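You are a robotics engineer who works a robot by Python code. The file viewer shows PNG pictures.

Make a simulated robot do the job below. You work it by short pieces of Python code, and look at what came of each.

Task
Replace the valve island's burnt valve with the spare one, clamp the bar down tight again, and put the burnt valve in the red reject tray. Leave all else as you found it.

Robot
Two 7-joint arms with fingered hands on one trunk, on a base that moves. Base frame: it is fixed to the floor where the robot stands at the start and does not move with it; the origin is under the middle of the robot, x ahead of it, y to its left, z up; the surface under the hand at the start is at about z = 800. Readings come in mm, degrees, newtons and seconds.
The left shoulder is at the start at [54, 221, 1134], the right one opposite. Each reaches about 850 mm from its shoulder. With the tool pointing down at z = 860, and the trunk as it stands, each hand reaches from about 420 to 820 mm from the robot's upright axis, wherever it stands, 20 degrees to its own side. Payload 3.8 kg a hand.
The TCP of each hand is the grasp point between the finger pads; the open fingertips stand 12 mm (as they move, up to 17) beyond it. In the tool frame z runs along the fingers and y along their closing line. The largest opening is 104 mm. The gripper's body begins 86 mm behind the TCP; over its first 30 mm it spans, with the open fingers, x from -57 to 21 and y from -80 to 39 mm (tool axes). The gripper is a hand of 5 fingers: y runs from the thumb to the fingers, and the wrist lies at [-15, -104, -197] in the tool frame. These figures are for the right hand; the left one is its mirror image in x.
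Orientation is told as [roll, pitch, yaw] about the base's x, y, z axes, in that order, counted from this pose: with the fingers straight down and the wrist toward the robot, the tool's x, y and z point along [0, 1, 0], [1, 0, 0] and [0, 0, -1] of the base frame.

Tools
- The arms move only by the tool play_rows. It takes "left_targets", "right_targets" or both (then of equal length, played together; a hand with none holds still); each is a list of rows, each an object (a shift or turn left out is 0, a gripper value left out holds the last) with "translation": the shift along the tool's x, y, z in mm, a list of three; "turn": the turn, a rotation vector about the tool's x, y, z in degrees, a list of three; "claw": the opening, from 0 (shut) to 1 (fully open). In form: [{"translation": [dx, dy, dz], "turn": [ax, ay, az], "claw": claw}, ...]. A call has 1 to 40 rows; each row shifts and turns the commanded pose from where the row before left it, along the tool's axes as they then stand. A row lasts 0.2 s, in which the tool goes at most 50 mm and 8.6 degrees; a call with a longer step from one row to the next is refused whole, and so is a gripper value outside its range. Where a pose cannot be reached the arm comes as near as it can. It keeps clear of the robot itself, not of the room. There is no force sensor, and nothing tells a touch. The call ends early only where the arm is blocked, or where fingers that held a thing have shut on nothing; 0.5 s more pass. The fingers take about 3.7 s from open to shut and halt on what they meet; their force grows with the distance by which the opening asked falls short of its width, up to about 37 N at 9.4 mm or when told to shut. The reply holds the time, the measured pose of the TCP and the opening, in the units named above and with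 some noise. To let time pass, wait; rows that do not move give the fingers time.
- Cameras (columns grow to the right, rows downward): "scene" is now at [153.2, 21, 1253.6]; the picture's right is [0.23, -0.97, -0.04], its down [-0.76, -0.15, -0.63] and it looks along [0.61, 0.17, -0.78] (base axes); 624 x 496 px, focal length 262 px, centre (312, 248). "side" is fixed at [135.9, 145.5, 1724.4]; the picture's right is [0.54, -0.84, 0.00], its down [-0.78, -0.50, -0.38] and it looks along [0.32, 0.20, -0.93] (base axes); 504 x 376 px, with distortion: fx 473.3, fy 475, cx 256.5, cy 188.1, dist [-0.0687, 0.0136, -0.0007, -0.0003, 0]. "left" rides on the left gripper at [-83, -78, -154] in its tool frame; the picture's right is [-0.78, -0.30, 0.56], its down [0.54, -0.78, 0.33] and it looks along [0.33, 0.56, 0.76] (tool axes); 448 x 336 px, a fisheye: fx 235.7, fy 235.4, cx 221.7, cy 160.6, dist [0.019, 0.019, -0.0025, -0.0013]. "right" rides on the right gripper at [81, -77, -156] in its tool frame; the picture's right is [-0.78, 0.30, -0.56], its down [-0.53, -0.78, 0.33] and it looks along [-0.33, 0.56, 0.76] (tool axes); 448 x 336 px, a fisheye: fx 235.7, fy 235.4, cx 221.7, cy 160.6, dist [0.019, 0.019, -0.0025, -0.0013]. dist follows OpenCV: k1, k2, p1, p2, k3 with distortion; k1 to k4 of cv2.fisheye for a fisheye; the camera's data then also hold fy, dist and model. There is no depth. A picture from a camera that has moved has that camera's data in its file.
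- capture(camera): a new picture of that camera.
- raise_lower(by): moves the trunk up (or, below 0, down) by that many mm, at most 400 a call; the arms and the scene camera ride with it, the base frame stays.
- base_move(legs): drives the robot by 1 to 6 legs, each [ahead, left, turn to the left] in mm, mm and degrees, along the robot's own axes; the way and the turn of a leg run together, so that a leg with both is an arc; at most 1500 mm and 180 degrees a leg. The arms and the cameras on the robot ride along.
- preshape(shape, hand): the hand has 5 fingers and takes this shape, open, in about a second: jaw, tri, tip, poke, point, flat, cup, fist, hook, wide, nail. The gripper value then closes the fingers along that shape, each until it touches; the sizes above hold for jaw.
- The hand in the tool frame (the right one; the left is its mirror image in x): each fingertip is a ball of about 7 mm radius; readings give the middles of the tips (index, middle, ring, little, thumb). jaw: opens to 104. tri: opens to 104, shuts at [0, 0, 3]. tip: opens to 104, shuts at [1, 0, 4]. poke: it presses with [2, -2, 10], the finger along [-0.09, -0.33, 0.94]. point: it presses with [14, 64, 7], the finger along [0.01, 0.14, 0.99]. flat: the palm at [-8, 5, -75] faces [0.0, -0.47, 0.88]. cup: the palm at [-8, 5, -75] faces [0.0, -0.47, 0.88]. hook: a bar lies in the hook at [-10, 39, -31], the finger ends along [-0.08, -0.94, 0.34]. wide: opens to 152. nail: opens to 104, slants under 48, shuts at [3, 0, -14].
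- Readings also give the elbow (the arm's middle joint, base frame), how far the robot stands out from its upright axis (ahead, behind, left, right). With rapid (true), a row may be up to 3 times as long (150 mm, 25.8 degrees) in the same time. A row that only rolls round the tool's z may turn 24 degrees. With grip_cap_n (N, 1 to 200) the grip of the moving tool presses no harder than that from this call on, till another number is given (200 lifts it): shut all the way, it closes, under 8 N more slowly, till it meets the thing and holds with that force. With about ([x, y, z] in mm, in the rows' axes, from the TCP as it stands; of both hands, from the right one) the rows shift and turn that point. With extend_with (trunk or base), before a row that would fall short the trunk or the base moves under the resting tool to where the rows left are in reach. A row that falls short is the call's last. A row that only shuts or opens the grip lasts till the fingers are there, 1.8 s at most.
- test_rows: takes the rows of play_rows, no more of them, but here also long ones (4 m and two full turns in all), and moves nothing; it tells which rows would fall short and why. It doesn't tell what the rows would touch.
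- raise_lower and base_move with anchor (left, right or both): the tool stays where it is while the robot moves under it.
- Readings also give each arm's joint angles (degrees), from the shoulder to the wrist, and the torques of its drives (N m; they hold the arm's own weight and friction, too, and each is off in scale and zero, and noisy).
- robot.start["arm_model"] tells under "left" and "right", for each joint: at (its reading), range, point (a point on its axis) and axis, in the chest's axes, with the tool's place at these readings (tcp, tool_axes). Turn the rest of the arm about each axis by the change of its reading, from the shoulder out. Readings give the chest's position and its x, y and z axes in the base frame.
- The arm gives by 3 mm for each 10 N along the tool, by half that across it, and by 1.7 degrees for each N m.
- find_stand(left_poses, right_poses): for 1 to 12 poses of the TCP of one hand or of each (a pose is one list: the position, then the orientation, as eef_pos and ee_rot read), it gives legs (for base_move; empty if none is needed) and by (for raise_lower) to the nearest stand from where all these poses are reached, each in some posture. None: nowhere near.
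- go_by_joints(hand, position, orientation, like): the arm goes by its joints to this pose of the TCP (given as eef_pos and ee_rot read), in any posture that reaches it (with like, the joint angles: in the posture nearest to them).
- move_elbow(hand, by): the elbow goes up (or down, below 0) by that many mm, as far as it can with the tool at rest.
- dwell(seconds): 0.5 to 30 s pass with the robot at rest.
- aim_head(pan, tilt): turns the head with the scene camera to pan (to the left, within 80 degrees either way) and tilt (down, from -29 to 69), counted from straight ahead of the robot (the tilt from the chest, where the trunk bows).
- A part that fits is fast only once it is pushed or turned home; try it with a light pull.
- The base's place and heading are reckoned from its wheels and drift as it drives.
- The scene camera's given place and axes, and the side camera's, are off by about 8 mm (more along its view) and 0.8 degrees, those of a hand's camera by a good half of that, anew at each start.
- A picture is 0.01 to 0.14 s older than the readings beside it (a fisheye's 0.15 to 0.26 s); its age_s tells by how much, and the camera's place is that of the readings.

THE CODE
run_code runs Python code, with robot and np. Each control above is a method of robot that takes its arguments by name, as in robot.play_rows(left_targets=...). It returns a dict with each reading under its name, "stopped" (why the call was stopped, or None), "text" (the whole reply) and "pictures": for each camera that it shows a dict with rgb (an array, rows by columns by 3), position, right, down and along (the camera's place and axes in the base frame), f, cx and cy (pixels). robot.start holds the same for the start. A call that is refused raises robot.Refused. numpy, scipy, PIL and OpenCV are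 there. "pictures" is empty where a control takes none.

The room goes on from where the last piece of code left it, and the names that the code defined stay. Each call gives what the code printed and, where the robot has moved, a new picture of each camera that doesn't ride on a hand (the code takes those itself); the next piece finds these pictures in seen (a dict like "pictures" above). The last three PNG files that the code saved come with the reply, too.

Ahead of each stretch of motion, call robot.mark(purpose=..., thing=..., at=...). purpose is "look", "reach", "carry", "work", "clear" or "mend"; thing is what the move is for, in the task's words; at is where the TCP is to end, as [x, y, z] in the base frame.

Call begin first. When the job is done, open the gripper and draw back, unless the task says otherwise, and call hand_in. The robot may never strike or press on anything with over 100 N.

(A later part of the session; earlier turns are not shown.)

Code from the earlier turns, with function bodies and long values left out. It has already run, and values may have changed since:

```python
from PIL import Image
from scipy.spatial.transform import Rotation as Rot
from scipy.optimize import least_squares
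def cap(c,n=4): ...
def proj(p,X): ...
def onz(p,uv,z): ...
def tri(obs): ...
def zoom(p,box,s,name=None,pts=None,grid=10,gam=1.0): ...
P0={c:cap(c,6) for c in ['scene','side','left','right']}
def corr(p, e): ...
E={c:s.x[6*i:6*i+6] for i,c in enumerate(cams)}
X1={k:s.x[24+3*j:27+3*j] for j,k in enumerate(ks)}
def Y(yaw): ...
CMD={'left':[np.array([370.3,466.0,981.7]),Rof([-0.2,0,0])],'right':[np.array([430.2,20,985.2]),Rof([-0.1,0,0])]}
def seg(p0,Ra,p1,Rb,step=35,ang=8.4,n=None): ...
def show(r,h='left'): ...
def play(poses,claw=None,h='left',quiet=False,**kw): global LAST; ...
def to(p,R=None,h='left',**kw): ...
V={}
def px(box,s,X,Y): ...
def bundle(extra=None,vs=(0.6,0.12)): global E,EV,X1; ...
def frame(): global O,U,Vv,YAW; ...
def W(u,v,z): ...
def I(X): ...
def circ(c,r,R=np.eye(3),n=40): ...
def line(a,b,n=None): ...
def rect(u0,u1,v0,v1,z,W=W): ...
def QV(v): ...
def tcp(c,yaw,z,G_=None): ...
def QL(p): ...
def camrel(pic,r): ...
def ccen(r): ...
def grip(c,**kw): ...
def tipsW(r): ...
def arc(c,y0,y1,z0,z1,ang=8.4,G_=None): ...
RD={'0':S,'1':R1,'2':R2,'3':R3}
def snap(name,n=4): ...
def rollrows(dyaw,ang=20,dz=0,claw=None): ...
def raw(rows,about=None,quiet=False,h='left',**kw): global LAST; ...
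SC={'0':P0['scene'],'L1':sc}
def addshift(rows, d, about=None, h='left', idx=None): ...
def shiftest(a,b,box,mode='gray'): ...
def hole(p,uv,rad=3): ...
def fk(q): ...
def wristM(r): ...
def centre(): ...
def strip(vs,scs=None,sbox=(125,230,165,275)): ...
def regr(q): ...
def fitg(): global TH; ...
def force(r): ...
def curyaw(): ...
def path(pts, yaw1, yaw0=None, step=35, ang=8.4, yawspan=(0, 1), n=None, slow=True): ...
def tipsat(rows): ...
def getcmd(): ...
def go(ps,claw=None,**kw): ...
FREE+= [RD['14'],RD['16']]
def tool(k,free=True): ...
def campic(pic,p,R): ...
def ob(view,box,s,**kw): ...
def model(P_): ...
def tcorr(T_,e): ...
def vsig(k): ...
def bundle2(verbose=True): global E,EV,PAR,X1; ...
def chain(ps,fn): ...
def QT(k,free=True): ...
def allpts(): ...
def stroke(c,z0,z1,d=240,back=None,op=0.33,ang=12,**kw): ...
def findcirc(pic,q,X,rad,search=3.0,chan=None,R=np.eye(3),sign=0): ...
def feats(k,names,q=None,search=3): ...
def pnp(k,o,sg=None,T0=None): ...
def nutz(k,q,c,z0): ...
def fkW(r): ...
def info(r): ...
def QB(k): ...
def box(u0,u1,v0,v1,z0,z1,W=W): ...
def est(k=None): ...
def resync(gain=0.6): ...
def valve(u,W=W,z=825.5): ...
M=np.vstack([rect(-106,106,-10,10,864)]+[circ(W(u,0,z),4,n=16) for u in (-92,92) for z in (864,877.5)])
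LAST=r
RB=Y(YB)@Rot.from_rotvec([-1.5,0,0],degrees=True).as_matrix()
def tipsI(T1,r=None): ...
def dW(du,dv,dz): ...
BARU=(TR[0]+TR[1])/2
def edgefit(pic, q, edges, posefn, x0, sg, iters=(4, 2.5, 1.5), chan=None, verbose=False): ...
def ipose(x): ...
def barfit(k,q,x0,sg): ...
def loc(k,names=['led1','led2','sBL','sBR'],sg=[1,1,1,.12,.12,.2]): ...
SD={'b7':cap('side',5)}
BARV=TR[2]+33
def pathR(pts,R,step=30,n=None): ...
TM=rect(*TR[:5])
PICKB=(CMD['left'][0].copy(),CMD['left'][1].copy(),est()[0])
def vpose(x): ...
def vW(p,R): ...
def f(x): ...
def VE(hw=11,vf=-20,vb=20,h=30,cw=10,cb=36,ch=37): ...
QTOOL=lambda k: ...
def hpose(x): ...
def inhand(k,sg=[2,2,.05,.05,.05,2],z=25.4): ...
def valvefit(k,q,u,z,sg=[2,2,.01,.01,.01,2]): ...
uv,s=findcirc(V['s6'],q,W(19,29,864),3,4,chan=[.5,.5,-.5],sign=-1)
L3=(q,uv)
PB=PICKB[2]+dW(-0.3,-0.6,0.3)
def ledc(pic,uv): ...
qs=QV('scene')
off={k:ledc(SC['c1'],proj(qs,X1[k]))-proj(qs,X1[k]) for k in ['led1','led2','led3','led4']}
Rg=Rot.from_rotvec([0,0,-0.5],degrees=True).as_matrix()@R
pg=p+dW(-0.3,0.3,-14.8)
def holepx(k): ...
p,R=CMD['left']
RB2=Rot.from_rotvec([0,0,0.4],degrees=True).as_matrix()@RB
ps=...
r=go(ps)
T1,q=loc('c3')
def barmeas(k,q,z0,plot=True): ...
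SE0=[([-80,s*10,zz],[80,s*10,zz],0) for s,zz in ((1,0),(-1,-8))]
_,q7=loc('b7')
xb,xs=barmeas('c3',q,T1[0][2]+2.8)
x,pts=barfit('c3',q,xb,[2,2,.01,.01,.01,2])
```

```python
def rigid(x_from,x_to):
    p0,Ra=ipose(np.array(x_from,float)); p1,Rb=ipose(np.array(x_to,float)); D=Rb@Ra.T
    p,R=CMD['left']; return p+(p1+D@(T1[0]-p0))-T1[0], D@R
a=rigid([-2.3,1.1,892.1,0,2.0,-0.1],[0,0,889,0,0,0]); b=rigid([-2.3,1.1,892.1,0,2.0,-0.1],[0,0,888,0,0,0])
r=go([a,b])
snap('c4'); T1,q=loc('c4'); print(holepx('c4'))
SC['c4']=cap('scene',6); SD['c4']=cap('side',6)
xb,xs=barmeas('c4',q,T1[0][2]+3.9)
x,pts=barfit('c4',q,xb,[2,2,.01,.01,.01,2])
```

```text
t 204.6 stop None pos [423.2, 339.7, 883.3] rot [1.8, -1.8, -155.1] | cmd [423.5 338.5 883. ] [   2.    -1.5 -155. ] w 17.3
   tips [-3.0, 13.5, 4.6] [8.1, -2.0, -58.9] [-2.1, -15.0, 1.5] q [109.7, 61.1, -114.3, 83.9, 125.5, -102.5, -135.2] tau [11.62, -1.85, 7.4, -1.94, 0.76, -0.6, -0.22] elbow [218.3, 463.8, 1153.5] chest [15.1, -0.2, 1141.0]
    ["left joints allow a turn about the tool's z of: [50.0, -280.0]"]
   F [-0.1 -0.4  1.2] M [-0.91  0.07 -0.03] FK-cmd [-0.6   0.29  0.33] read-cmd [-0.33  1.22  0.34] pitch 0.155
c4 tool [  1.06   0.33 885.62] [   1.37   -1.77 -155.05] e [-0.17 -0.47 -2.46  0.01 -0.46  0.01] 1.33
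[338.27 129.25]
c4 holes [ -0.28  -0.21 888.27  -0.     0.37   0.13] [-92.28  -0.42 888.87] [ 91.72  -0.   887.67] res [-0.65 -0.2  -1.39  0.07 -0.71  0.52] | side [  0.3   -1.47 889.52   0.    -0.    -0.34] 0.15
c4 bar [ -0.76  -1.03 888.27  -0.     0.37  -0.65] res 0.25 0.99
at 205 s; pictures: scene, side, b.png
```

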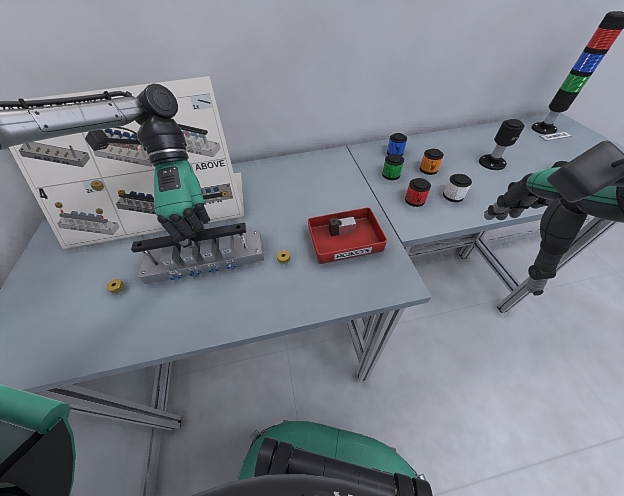

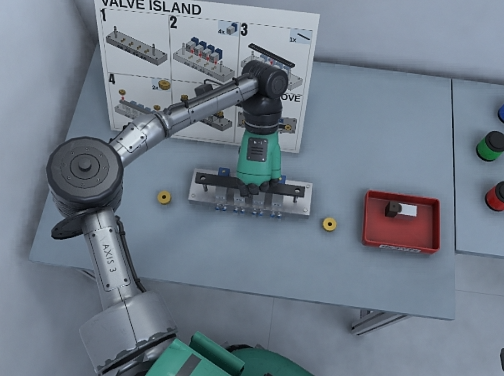

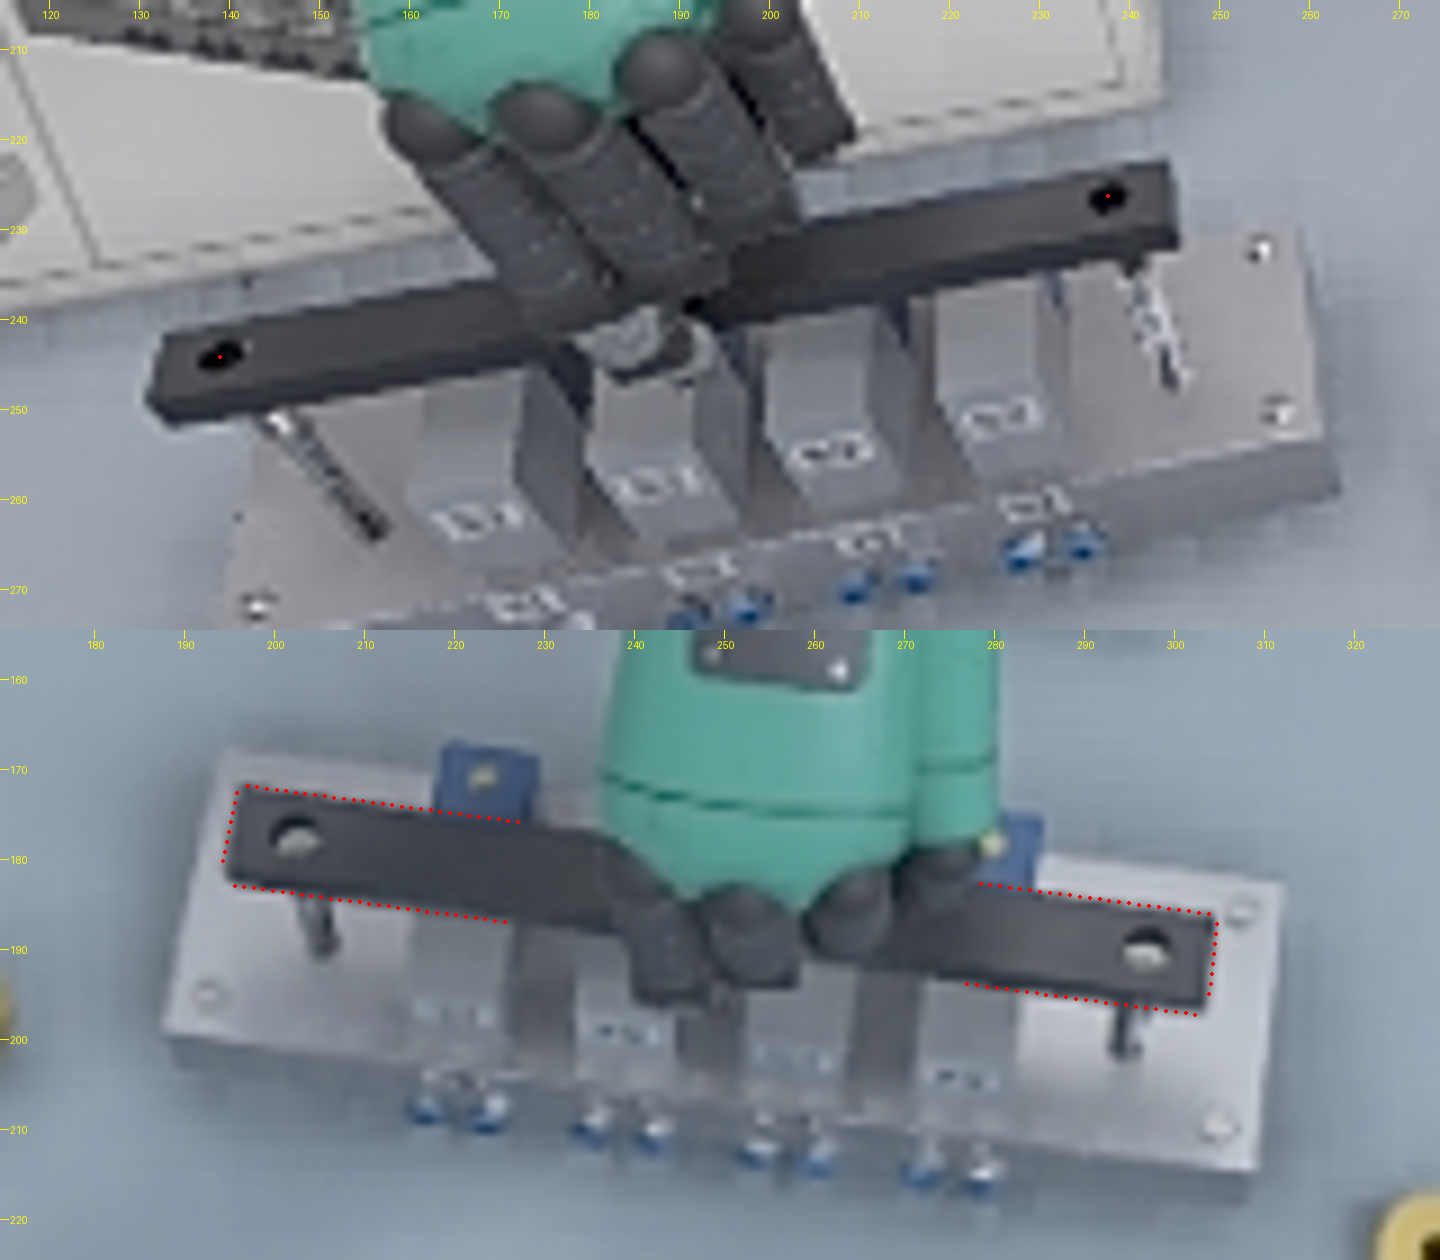

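```python
p,R=CMD['left']; R=Rot.from_rotvec([0,0,0.15],degrees=True).as_matrix()@R; p=p+dW(-0.1,0.4,0); F0=force(LAST)
r=go([(p-[0,0,z],R) for z in (1,3,6,9)]); print(force(r)-F0)
snap('c5',2); h=holepx('c5'); print(h)
ok=force(r)[2]>-2 and np.linalg.norm(shiftest(V['c4'],V['c5'],(340,104,366,135)))<2.0
if ok:
    r=go([(p+dW(0.5,0,-z),R) for z in (14,19,22,22.8)]); print(force(r)-F0)
snap('c6'); T1,q=loc('c6'); print(tipsI(T1))
x,pts=barfit('c6',q,[0,0,864,0,0,0],[2,2,.01,.01,.01,2])
zoom(q,(170,100,400,300),6,'a.png',pts=proj(q,np.vstack([M,tipsW(r)])),gam=0.7)
SC['c6']=cap('scene',6)
Image.fromarray(np.vstack([np.array(zoom(SC[k],(125,215,275,285),9,gam=0.7)) for k in ['b2','c6']])).save('c.png')
```

```text
t 205.7 stop None pos [424.6, 338.6, 873.6] rot [1.8, -1.8, -155.1] | cmd [423.9 338.7 874. ] [   2.    -1.5 -154.8] w 17.3
   tips [-3.0, 13.5, 4.6] [8.1, -2.0, -58.9] [-2.1, -15.0, 1.5] q [108.6, 60.8, -114.3, 83.6, 125.1, -101.5, -135.7] tau [11.8, -1.0, 7.28, -1.35, 0.65, -0.52, -0.13] elbow [221.9, 463.5, 1153.0] chest [15.1, -0.2, 1141.0]
    ["left joints allow a turn about the tool's z of: [50.0, -280.0]"]
   F [-0.1 -0.3  0.7] M [-0.79  0.01 -0.09] FK-cmd [-0.46 -0.67  0.45] read-cmd [ 0.75 -0.13 -0.36] pitch 0.155
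[ 0.02  0.11 -0.52]
[337.97 128.35]
t 206.8 stop None pos [424.4, 339.2, 860.6] rot [1.8, -1.8, -155.1] | cmd [424.1 338.3 860.2] [   2.    -1.5 -154.8] w 17.3
   tips [-3.0, 13.5, 4.6] [8.1, -2.0, -58.9] [-2.1, -15.0, 1.5] q [108.7, 60.0, -116.7, 82.8, 125.5, -99.6, -137.0] tau [12.52, -1.9, 7.04, -1.62, 0.65, -0.41, -0.22] elbow [221.8, 461.0, 1148.2] chest [15.3, -0.3, 1140.5]
    ["left joints allow a turn about the tool's z of: [50.0, -280.0]"]
   F [ 0.6 -0.6  0.7] M [-0.69  0.12 -0.07] FK-cmd [0.19 0.72 1.19] read-cmd [0.34 0.92 0.44] pitch 0.1556
[ 0.74 -0.12 -0.51]
c6 tool [  2.83   0.11 860.19] [   1.88   -1.93 -154.69] e [ 0.55  0.64 -0.14 -0.13  0.08 -0.36] 1.42
[[  0.15 -13.58 855.96]
 [  8.94   4.18 919.23]
 [  0.59  15.02 858.12]]
c6 bar [  1.1   -0.54 864.    -0.     0.     0.11] res 0.21 0.91
at 207 s; pictures: scene, side, a.png, c.png
```

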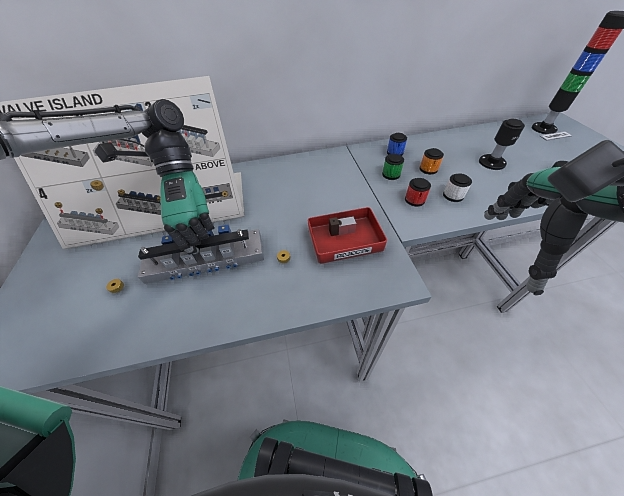

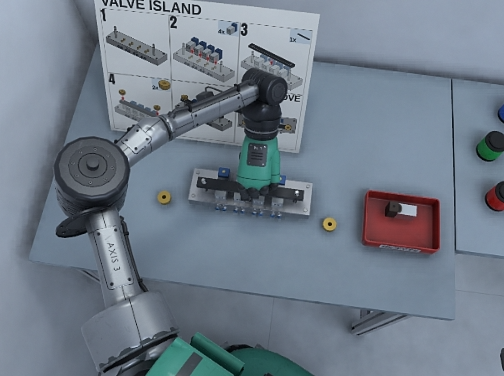

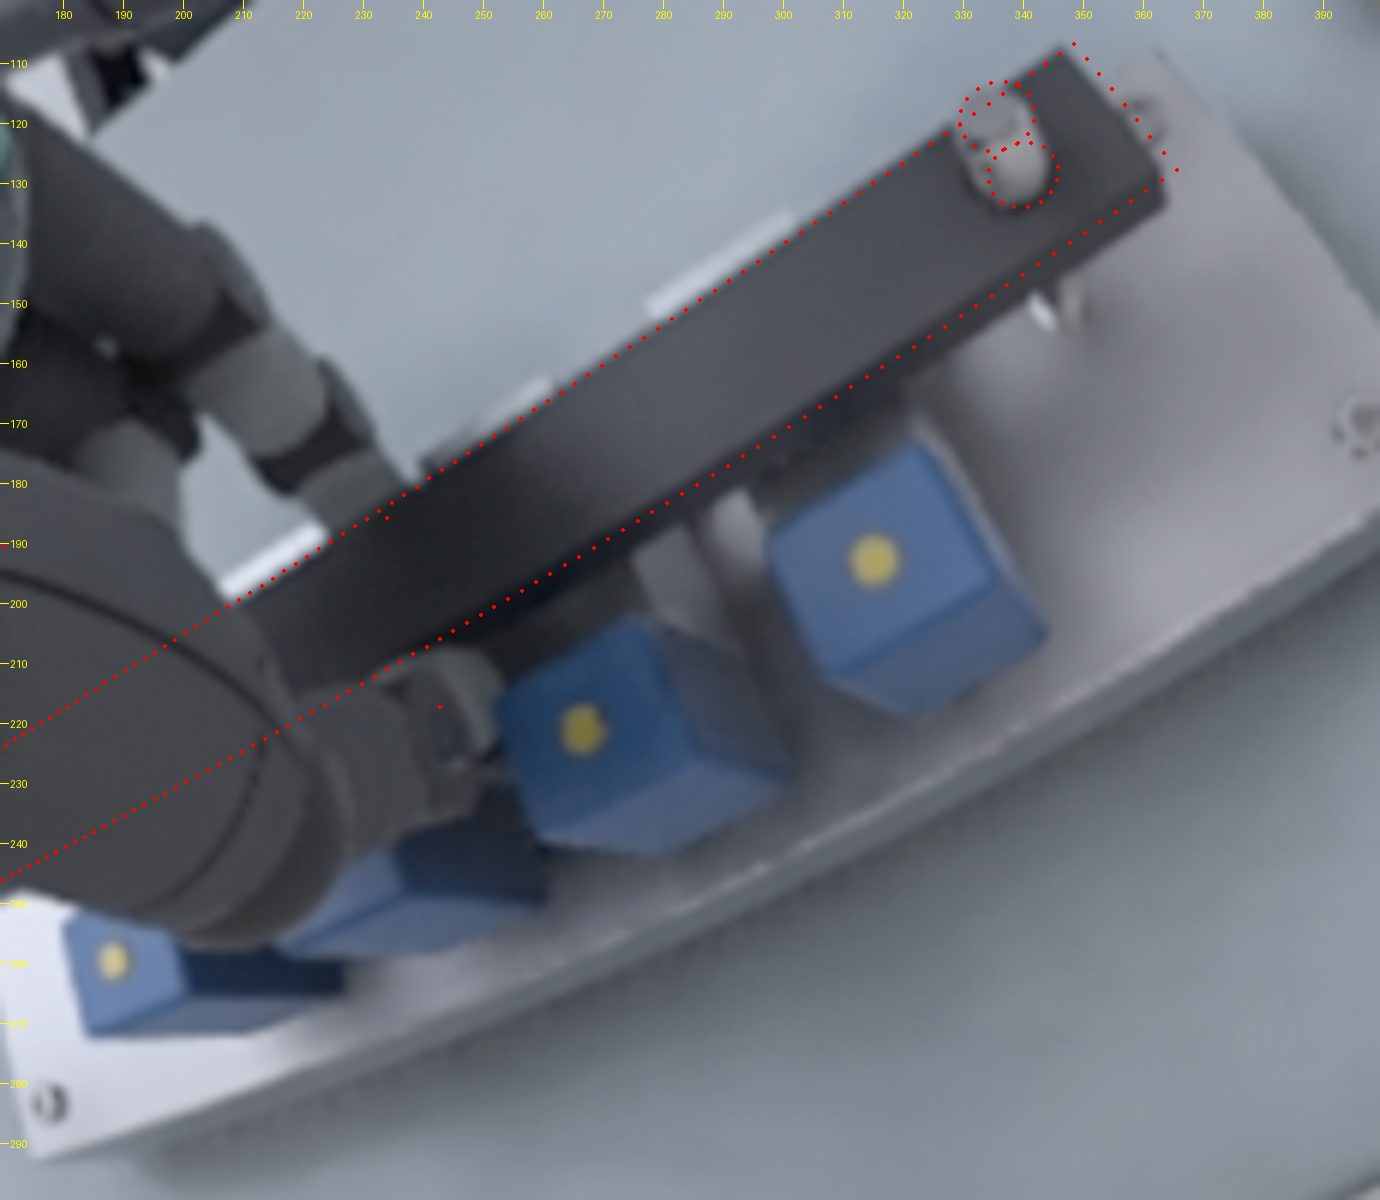

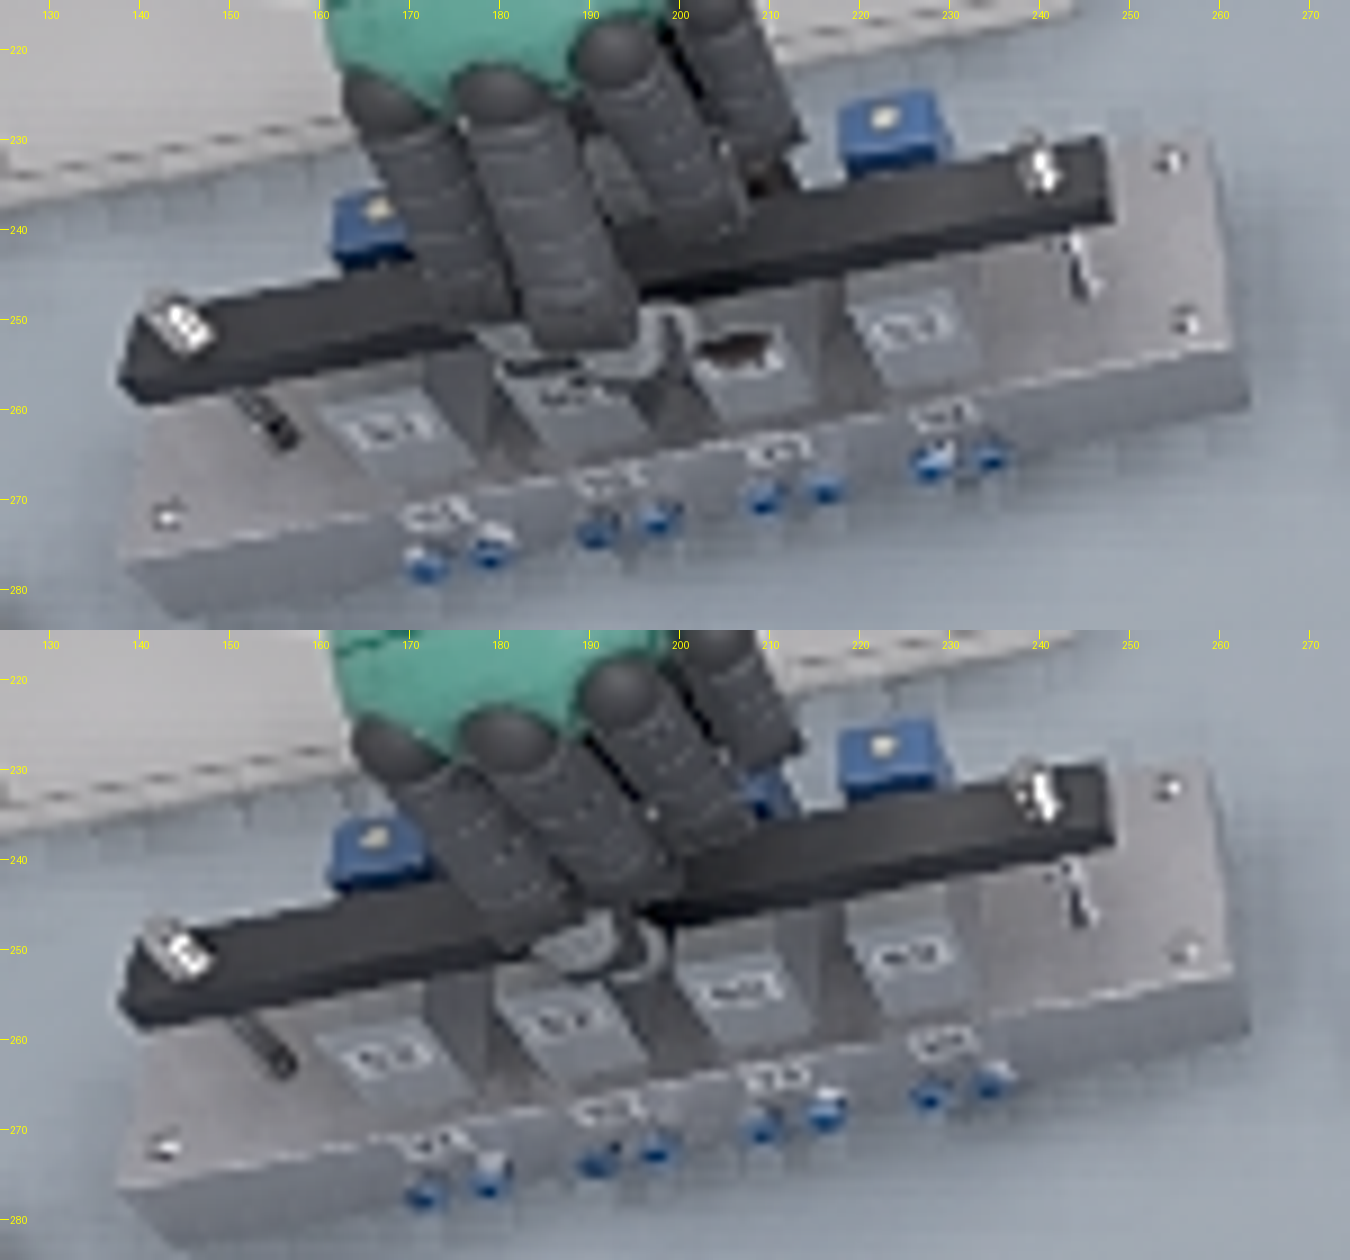

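```python
q16=QB('16'); NLt=onz(q16,findcirc(V['16'],q16,onz(q16,(226.6,202.5),816.8),4,3,chan=[1,0,0],sign=1)[0],816.8); print(NLt)
qs=QV('scene'); print(tri([(q16,(226.6,202.5)),(qs,findcirc(SC['c1'],qs,NLt,4,3,chan=[1,0,0],sign=1)[0]+[.3,.35])]))
robot.mark(purpose='clear',thing='clamp bar',at=W(0,0,890).round().tolist())
p,R=CMD['left']; p=p+dW(-0.4,0.2,-0.8)
r=go([(p,R),(p,R),(p+[0,0,5],R),(p+[0,0,18],R),(p+[0,0,32],R)],[None,0.24,None,None,None])
snap('c7'); resync(0.7)
robot.mark(purpose='reach',thing='left clamp nut',at=tcp(NLt,0,815).round().tolist())
r=robot.preshape(shape='tri',hand='left'); LAST=r
snap('c8'); T1,q=loc('c8',['led1','led2','led4','sBL','sBR']); x,pts=barfit('c8',q,[0,0,864,0,0,0],[2,2,.01,.01,.01,2])
zoom(q,(170,100,400,300),6,'c.png',pts=proj(q,np.vstack([M])),gam=0.7)
G=np.array([0,0.3,0])
ps=path([W(-25,-2,906),W(-110,-12,906),W(-165,-24,875),tcp(NLt,0,842)],0,ang=8.0)
ps[0]=(ps[0][0],seg(*CMD['left'],*ps[0],n=3)[1][1]); ps[1]=(ps[1][0],seg(*ps[0],*ps[2],n=2)[0][1])
ps=[ps[0]]+seg(*ps[0],*ps[2],n=3)+ps[3:]
ps+=[(tcp(NLt,0,z),Y(0)) for z in (833,830.5,830)]
r=go(ps,0.40)
snap('n1'); TN=est(); q=corr(campic(V['n1'],*TN),E['left'])
uv=findcirc(V['n1'],q,NLt,4,5,chan=[1,0,0],sign=1)[0]; N1=onz(q,uv,816.8); print(N1,TN[0]-CMD['left'][0])
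zoom(q,(190,150,290,260),8,'a.png',pts=proj(q,np.vstack([circ(N1,14),circ(N1,4,n=12),tipsW(r)])),gam=0.7)
```

```text
[327.39 490.54 816.8 ]
(array([328.14, 492.08, 814.03]), [array([0.2, 0.4]), array([ 0.1, -0.2])])
t 208.8 stop None pos [423.3, 339.9, 891.9] rot [1.8, -1.8, -155.1] | cmd [424.1 338.7 891.4] [   2.    -1.5 -154.8] w 25.6
   tips [0.4, 18.8, 3.8] [8.9, -3.4, -47.6] [-0.8, -19.7, 3.1] q [111.1, 61.2, -114.5, 84.1, 126.0, -103.3, -134.7] tau [11.87, -1.32, 7.22, -1.34, 0.66, -0.56, -0.19] elbow [215.7, 464.4, 1156.8] chest [15.1, -0.3, 1140.5]
    ["left joints allow a turn about the tool's z of: [50.0, -280.0]"]
   F [-0.3 -0.3  0.7] M [-0.82  0.01 -0.02] FK-cmd [-0.15 -0.09  1.11] read-cmd [-0.78  1.17  0.54] pitch 0.1554
resync [-0.06  0.02  0.75] [ 0.06  0.23 -0.25]
c8 tool [  2.02   0.73 891.46] [   1.76   -1.74 -154.91] e [ 0.27 -0.95  0.41 -0.02 -0.09 -0.14] 2.46
c8 bar [  0.71   0.55 864.    -0.     0.     0.01] res 0.23 0.99
t 214.9 stop None pos [325.5, 492.1, 829.4] rot [-0.1, 0.0, 0.0] | cmd [327.1 490.5 830. ] [0. 0. 0.] w 41.9
   tips [-8.6, 27.1, 4.1] [8.7, 28.0, 3.6] [-0.5, -29.2, 3.3] q [107.3, 127.3, -113.4, 123.5, 77.8, -42.0, -2.2] tau [-0.57, -1.96, 7.09, 0.54, 0.04, 0.9, -0.14] elbow [-97.6, 472.5, 1097.1] chest [15.8, 0.6, 1137.6]
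    ["left joints allow a turn about the tool's z of: [180.0, -150.0]"]
   F [ 1.6  0.2 -2.1] M [-0.89  0.09 -0.14] FK-cmd [-0.67  1.21  0.25] read-cmd [-1.59  1.56 -0.6 ] pitch 0.1582
[326.78 490.99 816.8 ] [-0.56  1.04 -0.18]
at 215 s; pictures: scene, side, c.png, a.png
```

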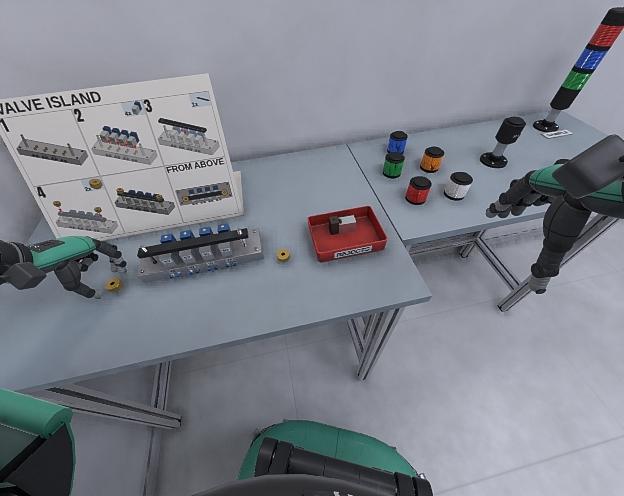

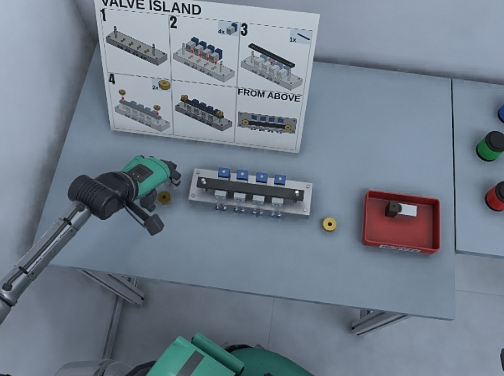

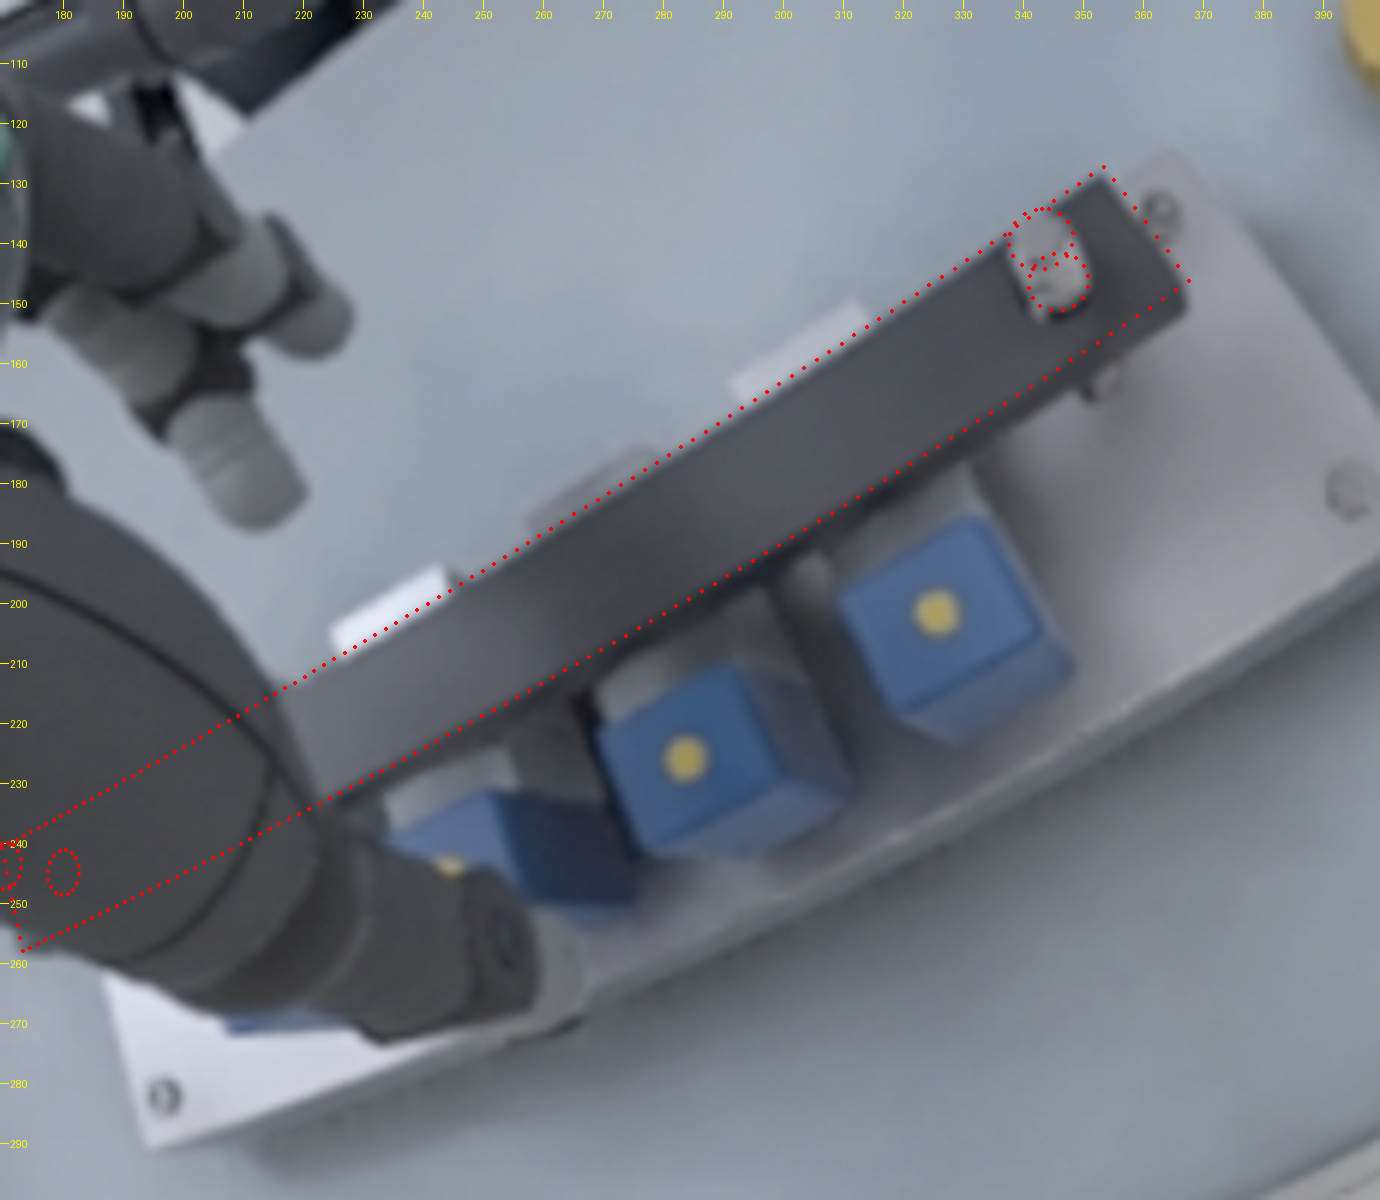

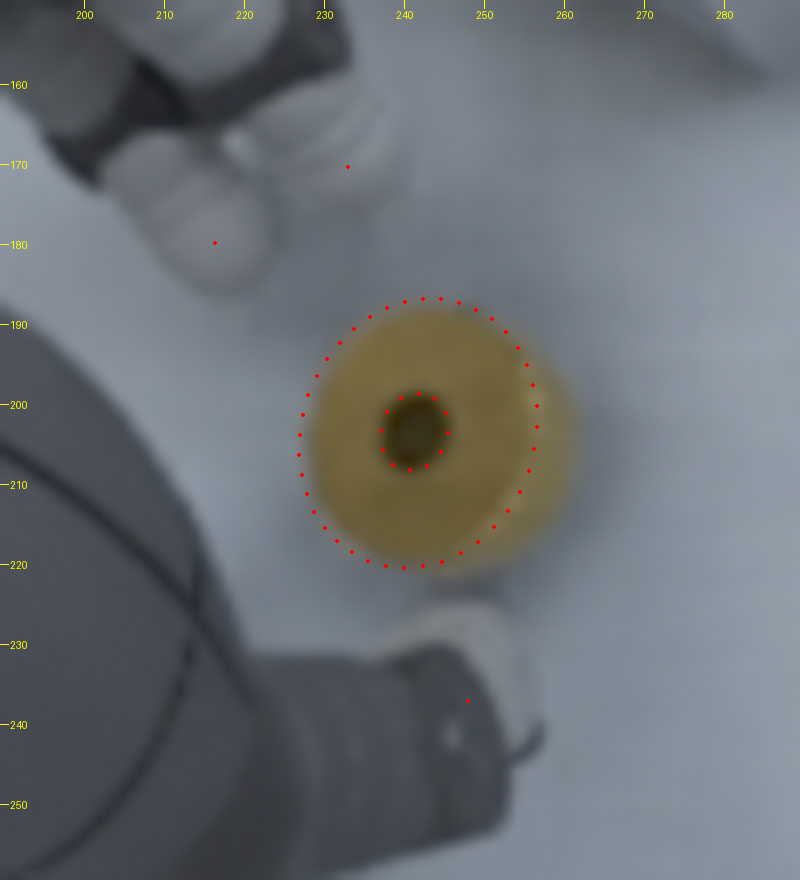

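```python
FREE.append(RD['n1']); fitg()
N1=onz(q,uv,816.3)
p,R=CMD['left']; pg=p+tcp(N1,0,814.3)-TN[0]; print(pg-p)
r=go([(pg+[0,0,8],R),(pg+[0,0,2],R),(pg,R),(pg,R)],[0.35,None,None,0.0],grip_cap_n=12)
snap('n2'); resync(0.6); print(est()[0])
def nutin(k,z=-2.0):
    qt=QTOOL(k); uv,s=findcirc(V[k],qt,np.array([0,0,z]),4,6,chan=[1,0,0],sign=1); return uv,onz(qt,uv,z)
print(nutin('n2'))
if 17<r['left_grip_width']<26:
    G=nutin('n2')[1]*[1,1,0]; SL=X1['nutL'].copy(); Y0=90
    robot.mark(purpose='carry',thing='left clamp nut',at=tcp(SL,Y0,884).round().tolist())
    p,R=CMD['left']
    ps=[(p+[0,0,4],R),(p+[0,0,18],R)]
    ps=chain(ps,lambda:path([W(-165,-20,870),W(-125,-8,902),tcp(SL,Y0,901)],Y0,step=28))+[(tcp(SL,Y0,z),Y(Y0)) for z in (897.5,896.2,896)]
    r=go(ps)
    snap('n3'); print(nutin('n3')); T1,q=loc('n3',['led1','led2','led4','sBL'])
    SC['n3']=cap('scene',6)
    zoom(q,(190,140,420,320),6,'a.png',pts=proj(q,np.vstack([allpts(),tipsW(r)])),gam=0.7)
    zoom(SC['n3'],(110,215,180,285),14,'b.png',gam=0.7)
```

```text
[  0.17  -0.36 -15.52]
t 217.3 stop None pos [328.6, 491.6, 813.2] rot [-0.1, 0.0, 0.0] | cmd [327.3 490.2 814.5] [0. 0. 0.] w 21.7
   tips [-8.8, 16.9, 4.5] [9.4, 18.0, 3.7] [-0.5, -18.3, 3.8] q [106.8, 126.3, -116.0, 122.5, 76.3, -39.1, -1.6] tau [-0.56, -1.94, 7.67, 0.86, 0.06, 0.89, -0.18] elbow [-89.7, 471.6, 1098.3] chest [15.9, 0.7, 1137.6]
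    ["left joints allow a turn about the tool's z of: [180.0, -150.0]"]
   F [0.4 0.1 0.2] M [-0.89  0.05 -0.06] FK-cmd [-0.62  0.76 -0.05] read-cmd [ 1.34  1.43 -1.28] pitch 0.1583
resync [ 0.54  0.86 -0.41] [-0.11  0.07 -0.02]
[327.79 491.03 814.06]
(array([230.16, 199.04]), array([ 0.18,  1.53, -2.  ]))
t 220.9 stop None pos [385.1, 423.1, 896.0] rot [-0.2, 0.0, 90.2] | cmd [385.  422.7 896. ] [ 0.  0. 90.] w 21.6
   tips [-6.9, 16.7, 4.1] [9.4, 18.0, 3.7] [-0.5, -18.3, 3.8] q [116.6, 85.6, -115.4, 126.9, 58.0, -107.2, 128.9] tau [6.07, -3.32, 6.87, -0.95, -0.57, -0.38, -0.16] elbow [104.7, 510.5, 1133.3] chest [15.6, 0.0, 1140.3]
    ["left joints allow a turn about the tool's z of: [280.0, -50.0]"]
   F [ 0.5  0.4 -0.6] M [-0.76 -0.12  0.04] FK-cmd [-0.38 -0.12  1.63] read-cmd [0.12 0.37 0.  ] pitch 0.157
(array([229.86, 199.54]), array([ 0.56,  1.29, -2.  ]))
n3 tool [-90.84  -0.02 896.7 ] [-0.16 -0.19 90.21] e [-0.2   0.68 -1.36 -0.12  0.    0.01] 1.0
at 221 s; pictures: scene, side, a.png, b.png
```

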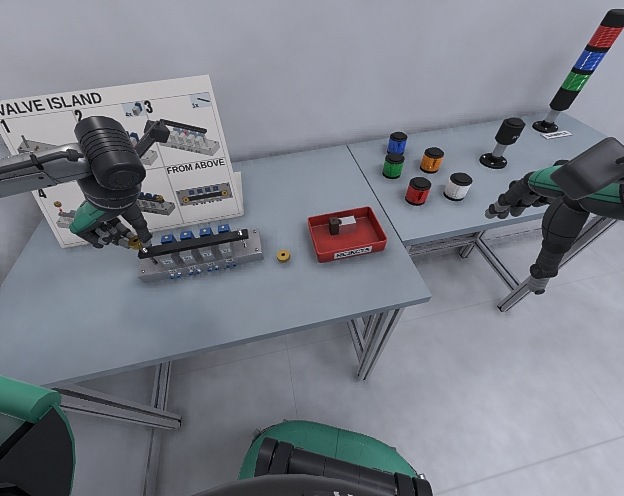

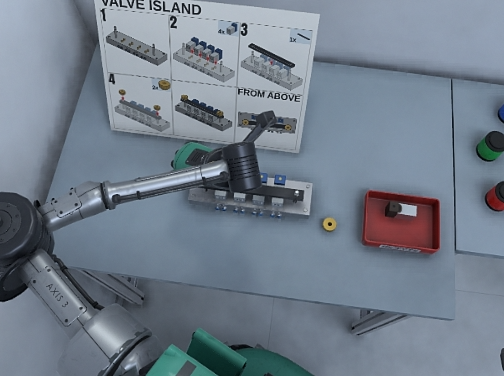

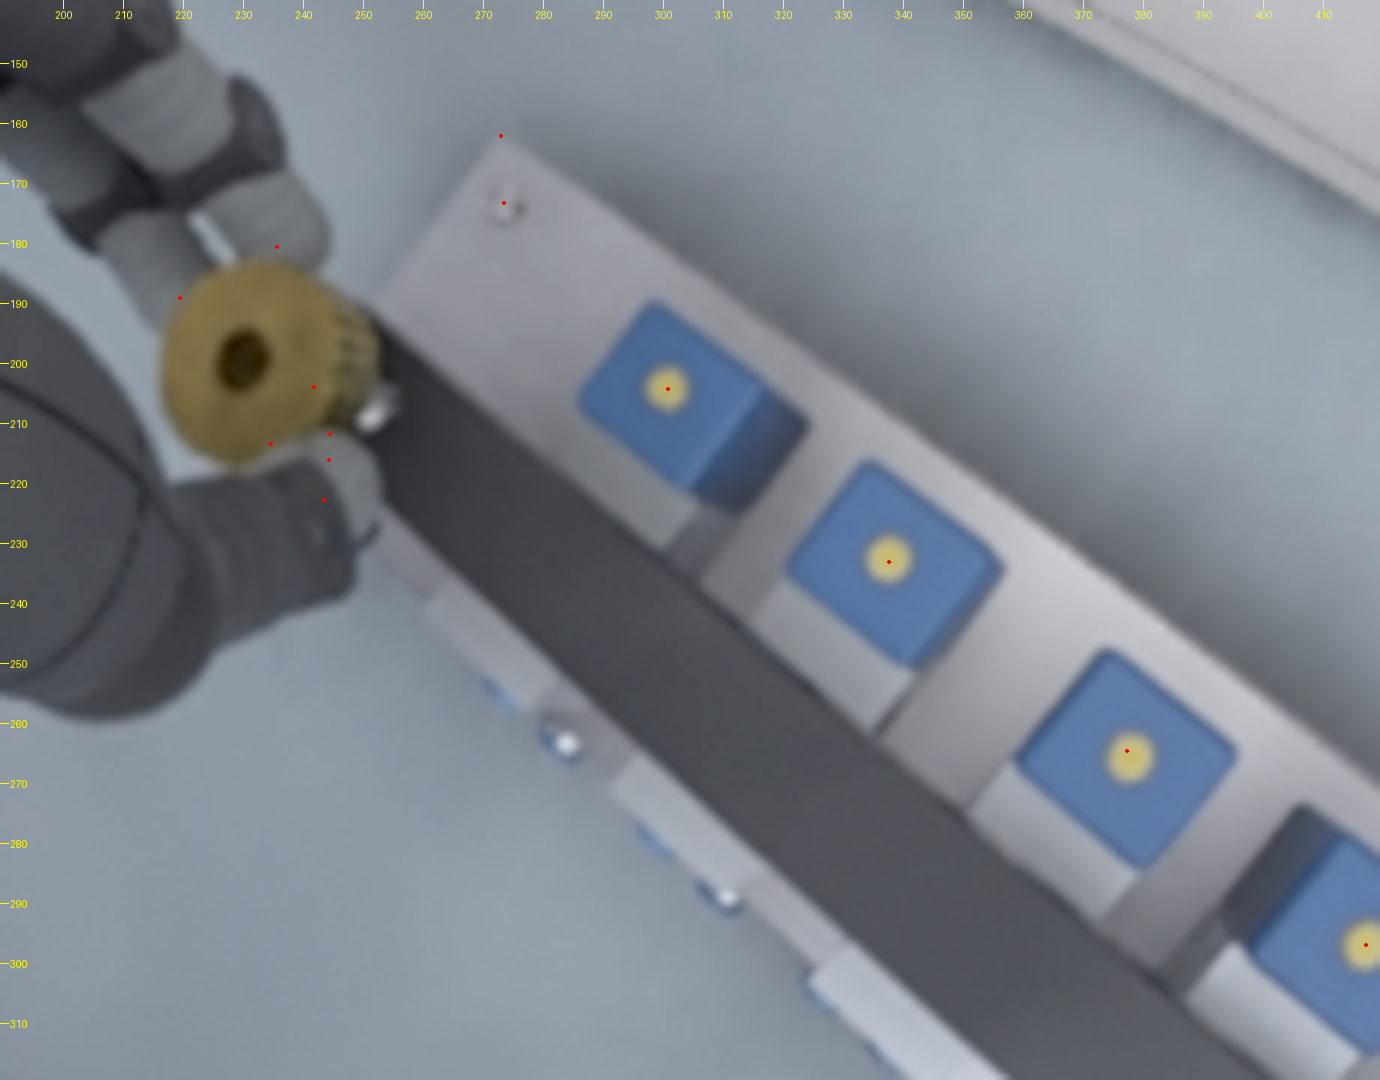

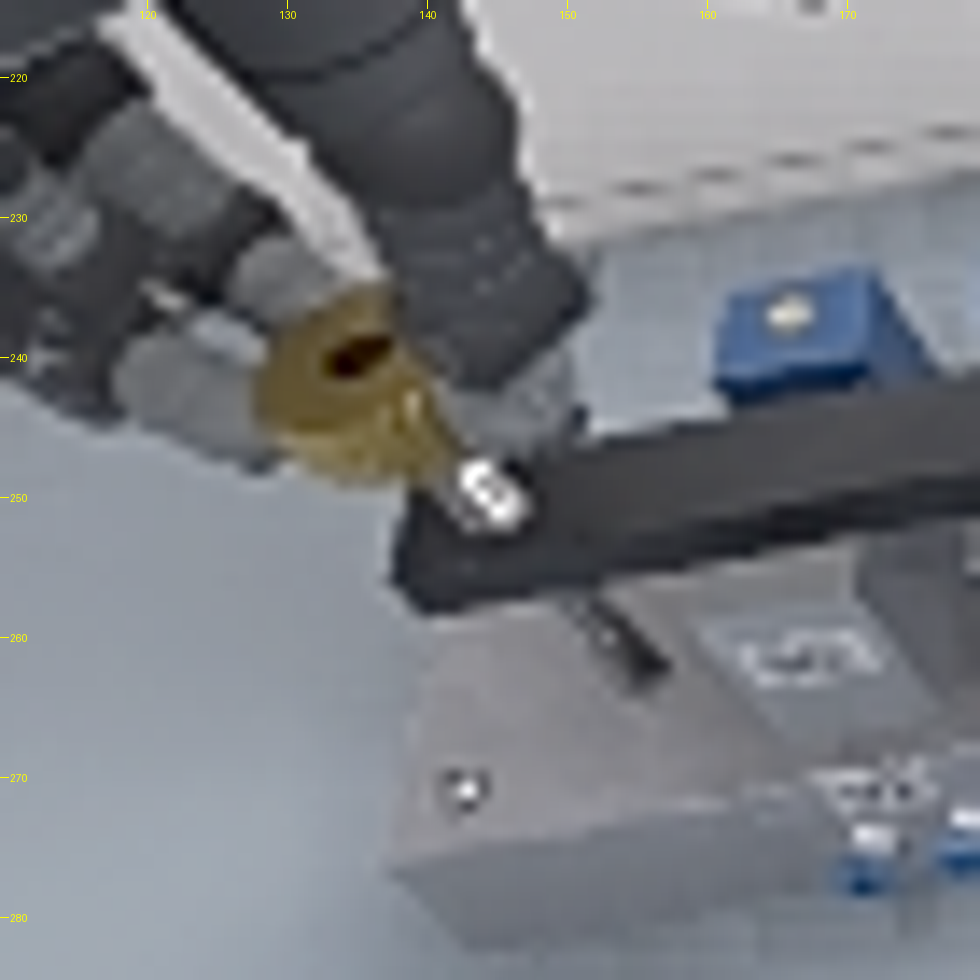

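```python
def nuttri(k,q,c,z0,scbox):
    qs=QV('scene'); bg=shiftest(SC['0'],SC[k],scbox)
    uvs=findcirc(SC[k],qs,np.r_[c[:2],z0],4,2.5,chan=[1,0,0],sign=1)[0]-bg
    uvh=findcirc(V[k],q,np.r_[c[:2],z0],4,5,chan=[1,0,0],sign=1)[0]
    s=least_squares(lambda X:np.r_[(proj(qs,X)-uvs)/.25,(proj(q,X)-uvh)/.3,(X[2]-z0)/1.0],np.r_[c[:2],z0])
    print('nut tri',s.x-np.r_[c[:2],0],s.fun,'hand only',onz(q,uvh,z0)-np.r_[c[:2],0]); return s.x
Xn=nuttri('n3',q,SL,T1[0][2]+2,(158,232,196,246))
d=SL-Xn; d[2]=0
if np.linalg.norm(d)<2:
    p,R=CMD['left']; p=p+d; F0=force(LAST); dz=Xn[2]-886.2
    r=go([(p-[0,0,z],R) for z in (1.5,4,7,10,dz,dz+1.2)]); print(force(r)-F0)
    snap('n4'); print(nutin('n4')); T1,q=loc('n4',['led1','led2','led4','sBL']); SC['n4']=cap('scene',6)
    nuttri('n4',q,SL,T1[0][2]+2,(158,232,196,246)); print(nutz('n4',q,SL,886))
    strip(['n3','n4','9'],['n3','n4','L5'])
```

```text
nut tri [ -0.45   0.55 898.04] [-0.08 -0.33 -0.07  0.09 -0.66] hand only [ -0.1    0.24 898.7 ]
t 222.2 stop None pos [384.3, 422.8, 883.8] rot [-0.2, -0.1, 90.3] | cmd [385.4 422.2 883. ] [ 0.  0. 90.] w 21.6
   tips [-8.0, 17.6, 3.3] [9.4, 18.0, 3.7] [0.1, -17.6, 2.1] q [115.1, 85.0, -116.1, 126.6, 57.0, -105.8, 130.2] tau [5.98, -3.8, 6.6, 0.04, -0.14, 0.23, -0.18] elbow [107.9, 510.0, 1136.3] chest [15.3, 0.5, 1140.3]
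    ["left joints allow a turn about the tool's z of: [280.0, -50.0]"]
   F [ 1.3 -2.6 -2.1] M [-0.02 -0.27  0.18] FK-cmd [-0.47 -0.07  3.12] read-cmd [-1.13  0.62  0.84] pitch 0.1566
[ 0.84 -2.94 -1.51]
(array([229.86, 199.04]), array([ 0.42,  1.66, -2.  ]))
n4 tool [-90.03  -0.91 884.15] [-0.09 -0.14 90.58] e [-0.11  0.21 -0.16 -0.    0.06 -0.31] 0.58
nut tri [ -0.56  -0.34 886.1 ] [ 0.72  0.11 -0.36 -0.23 -0.05] hand only [ -0.47  -0.46 886.15]
(np.float64(886.2), np.float64(0.8), array([229.83, 198.94]))
at 222 s; pictures: scene, side, a.png, b.png
```

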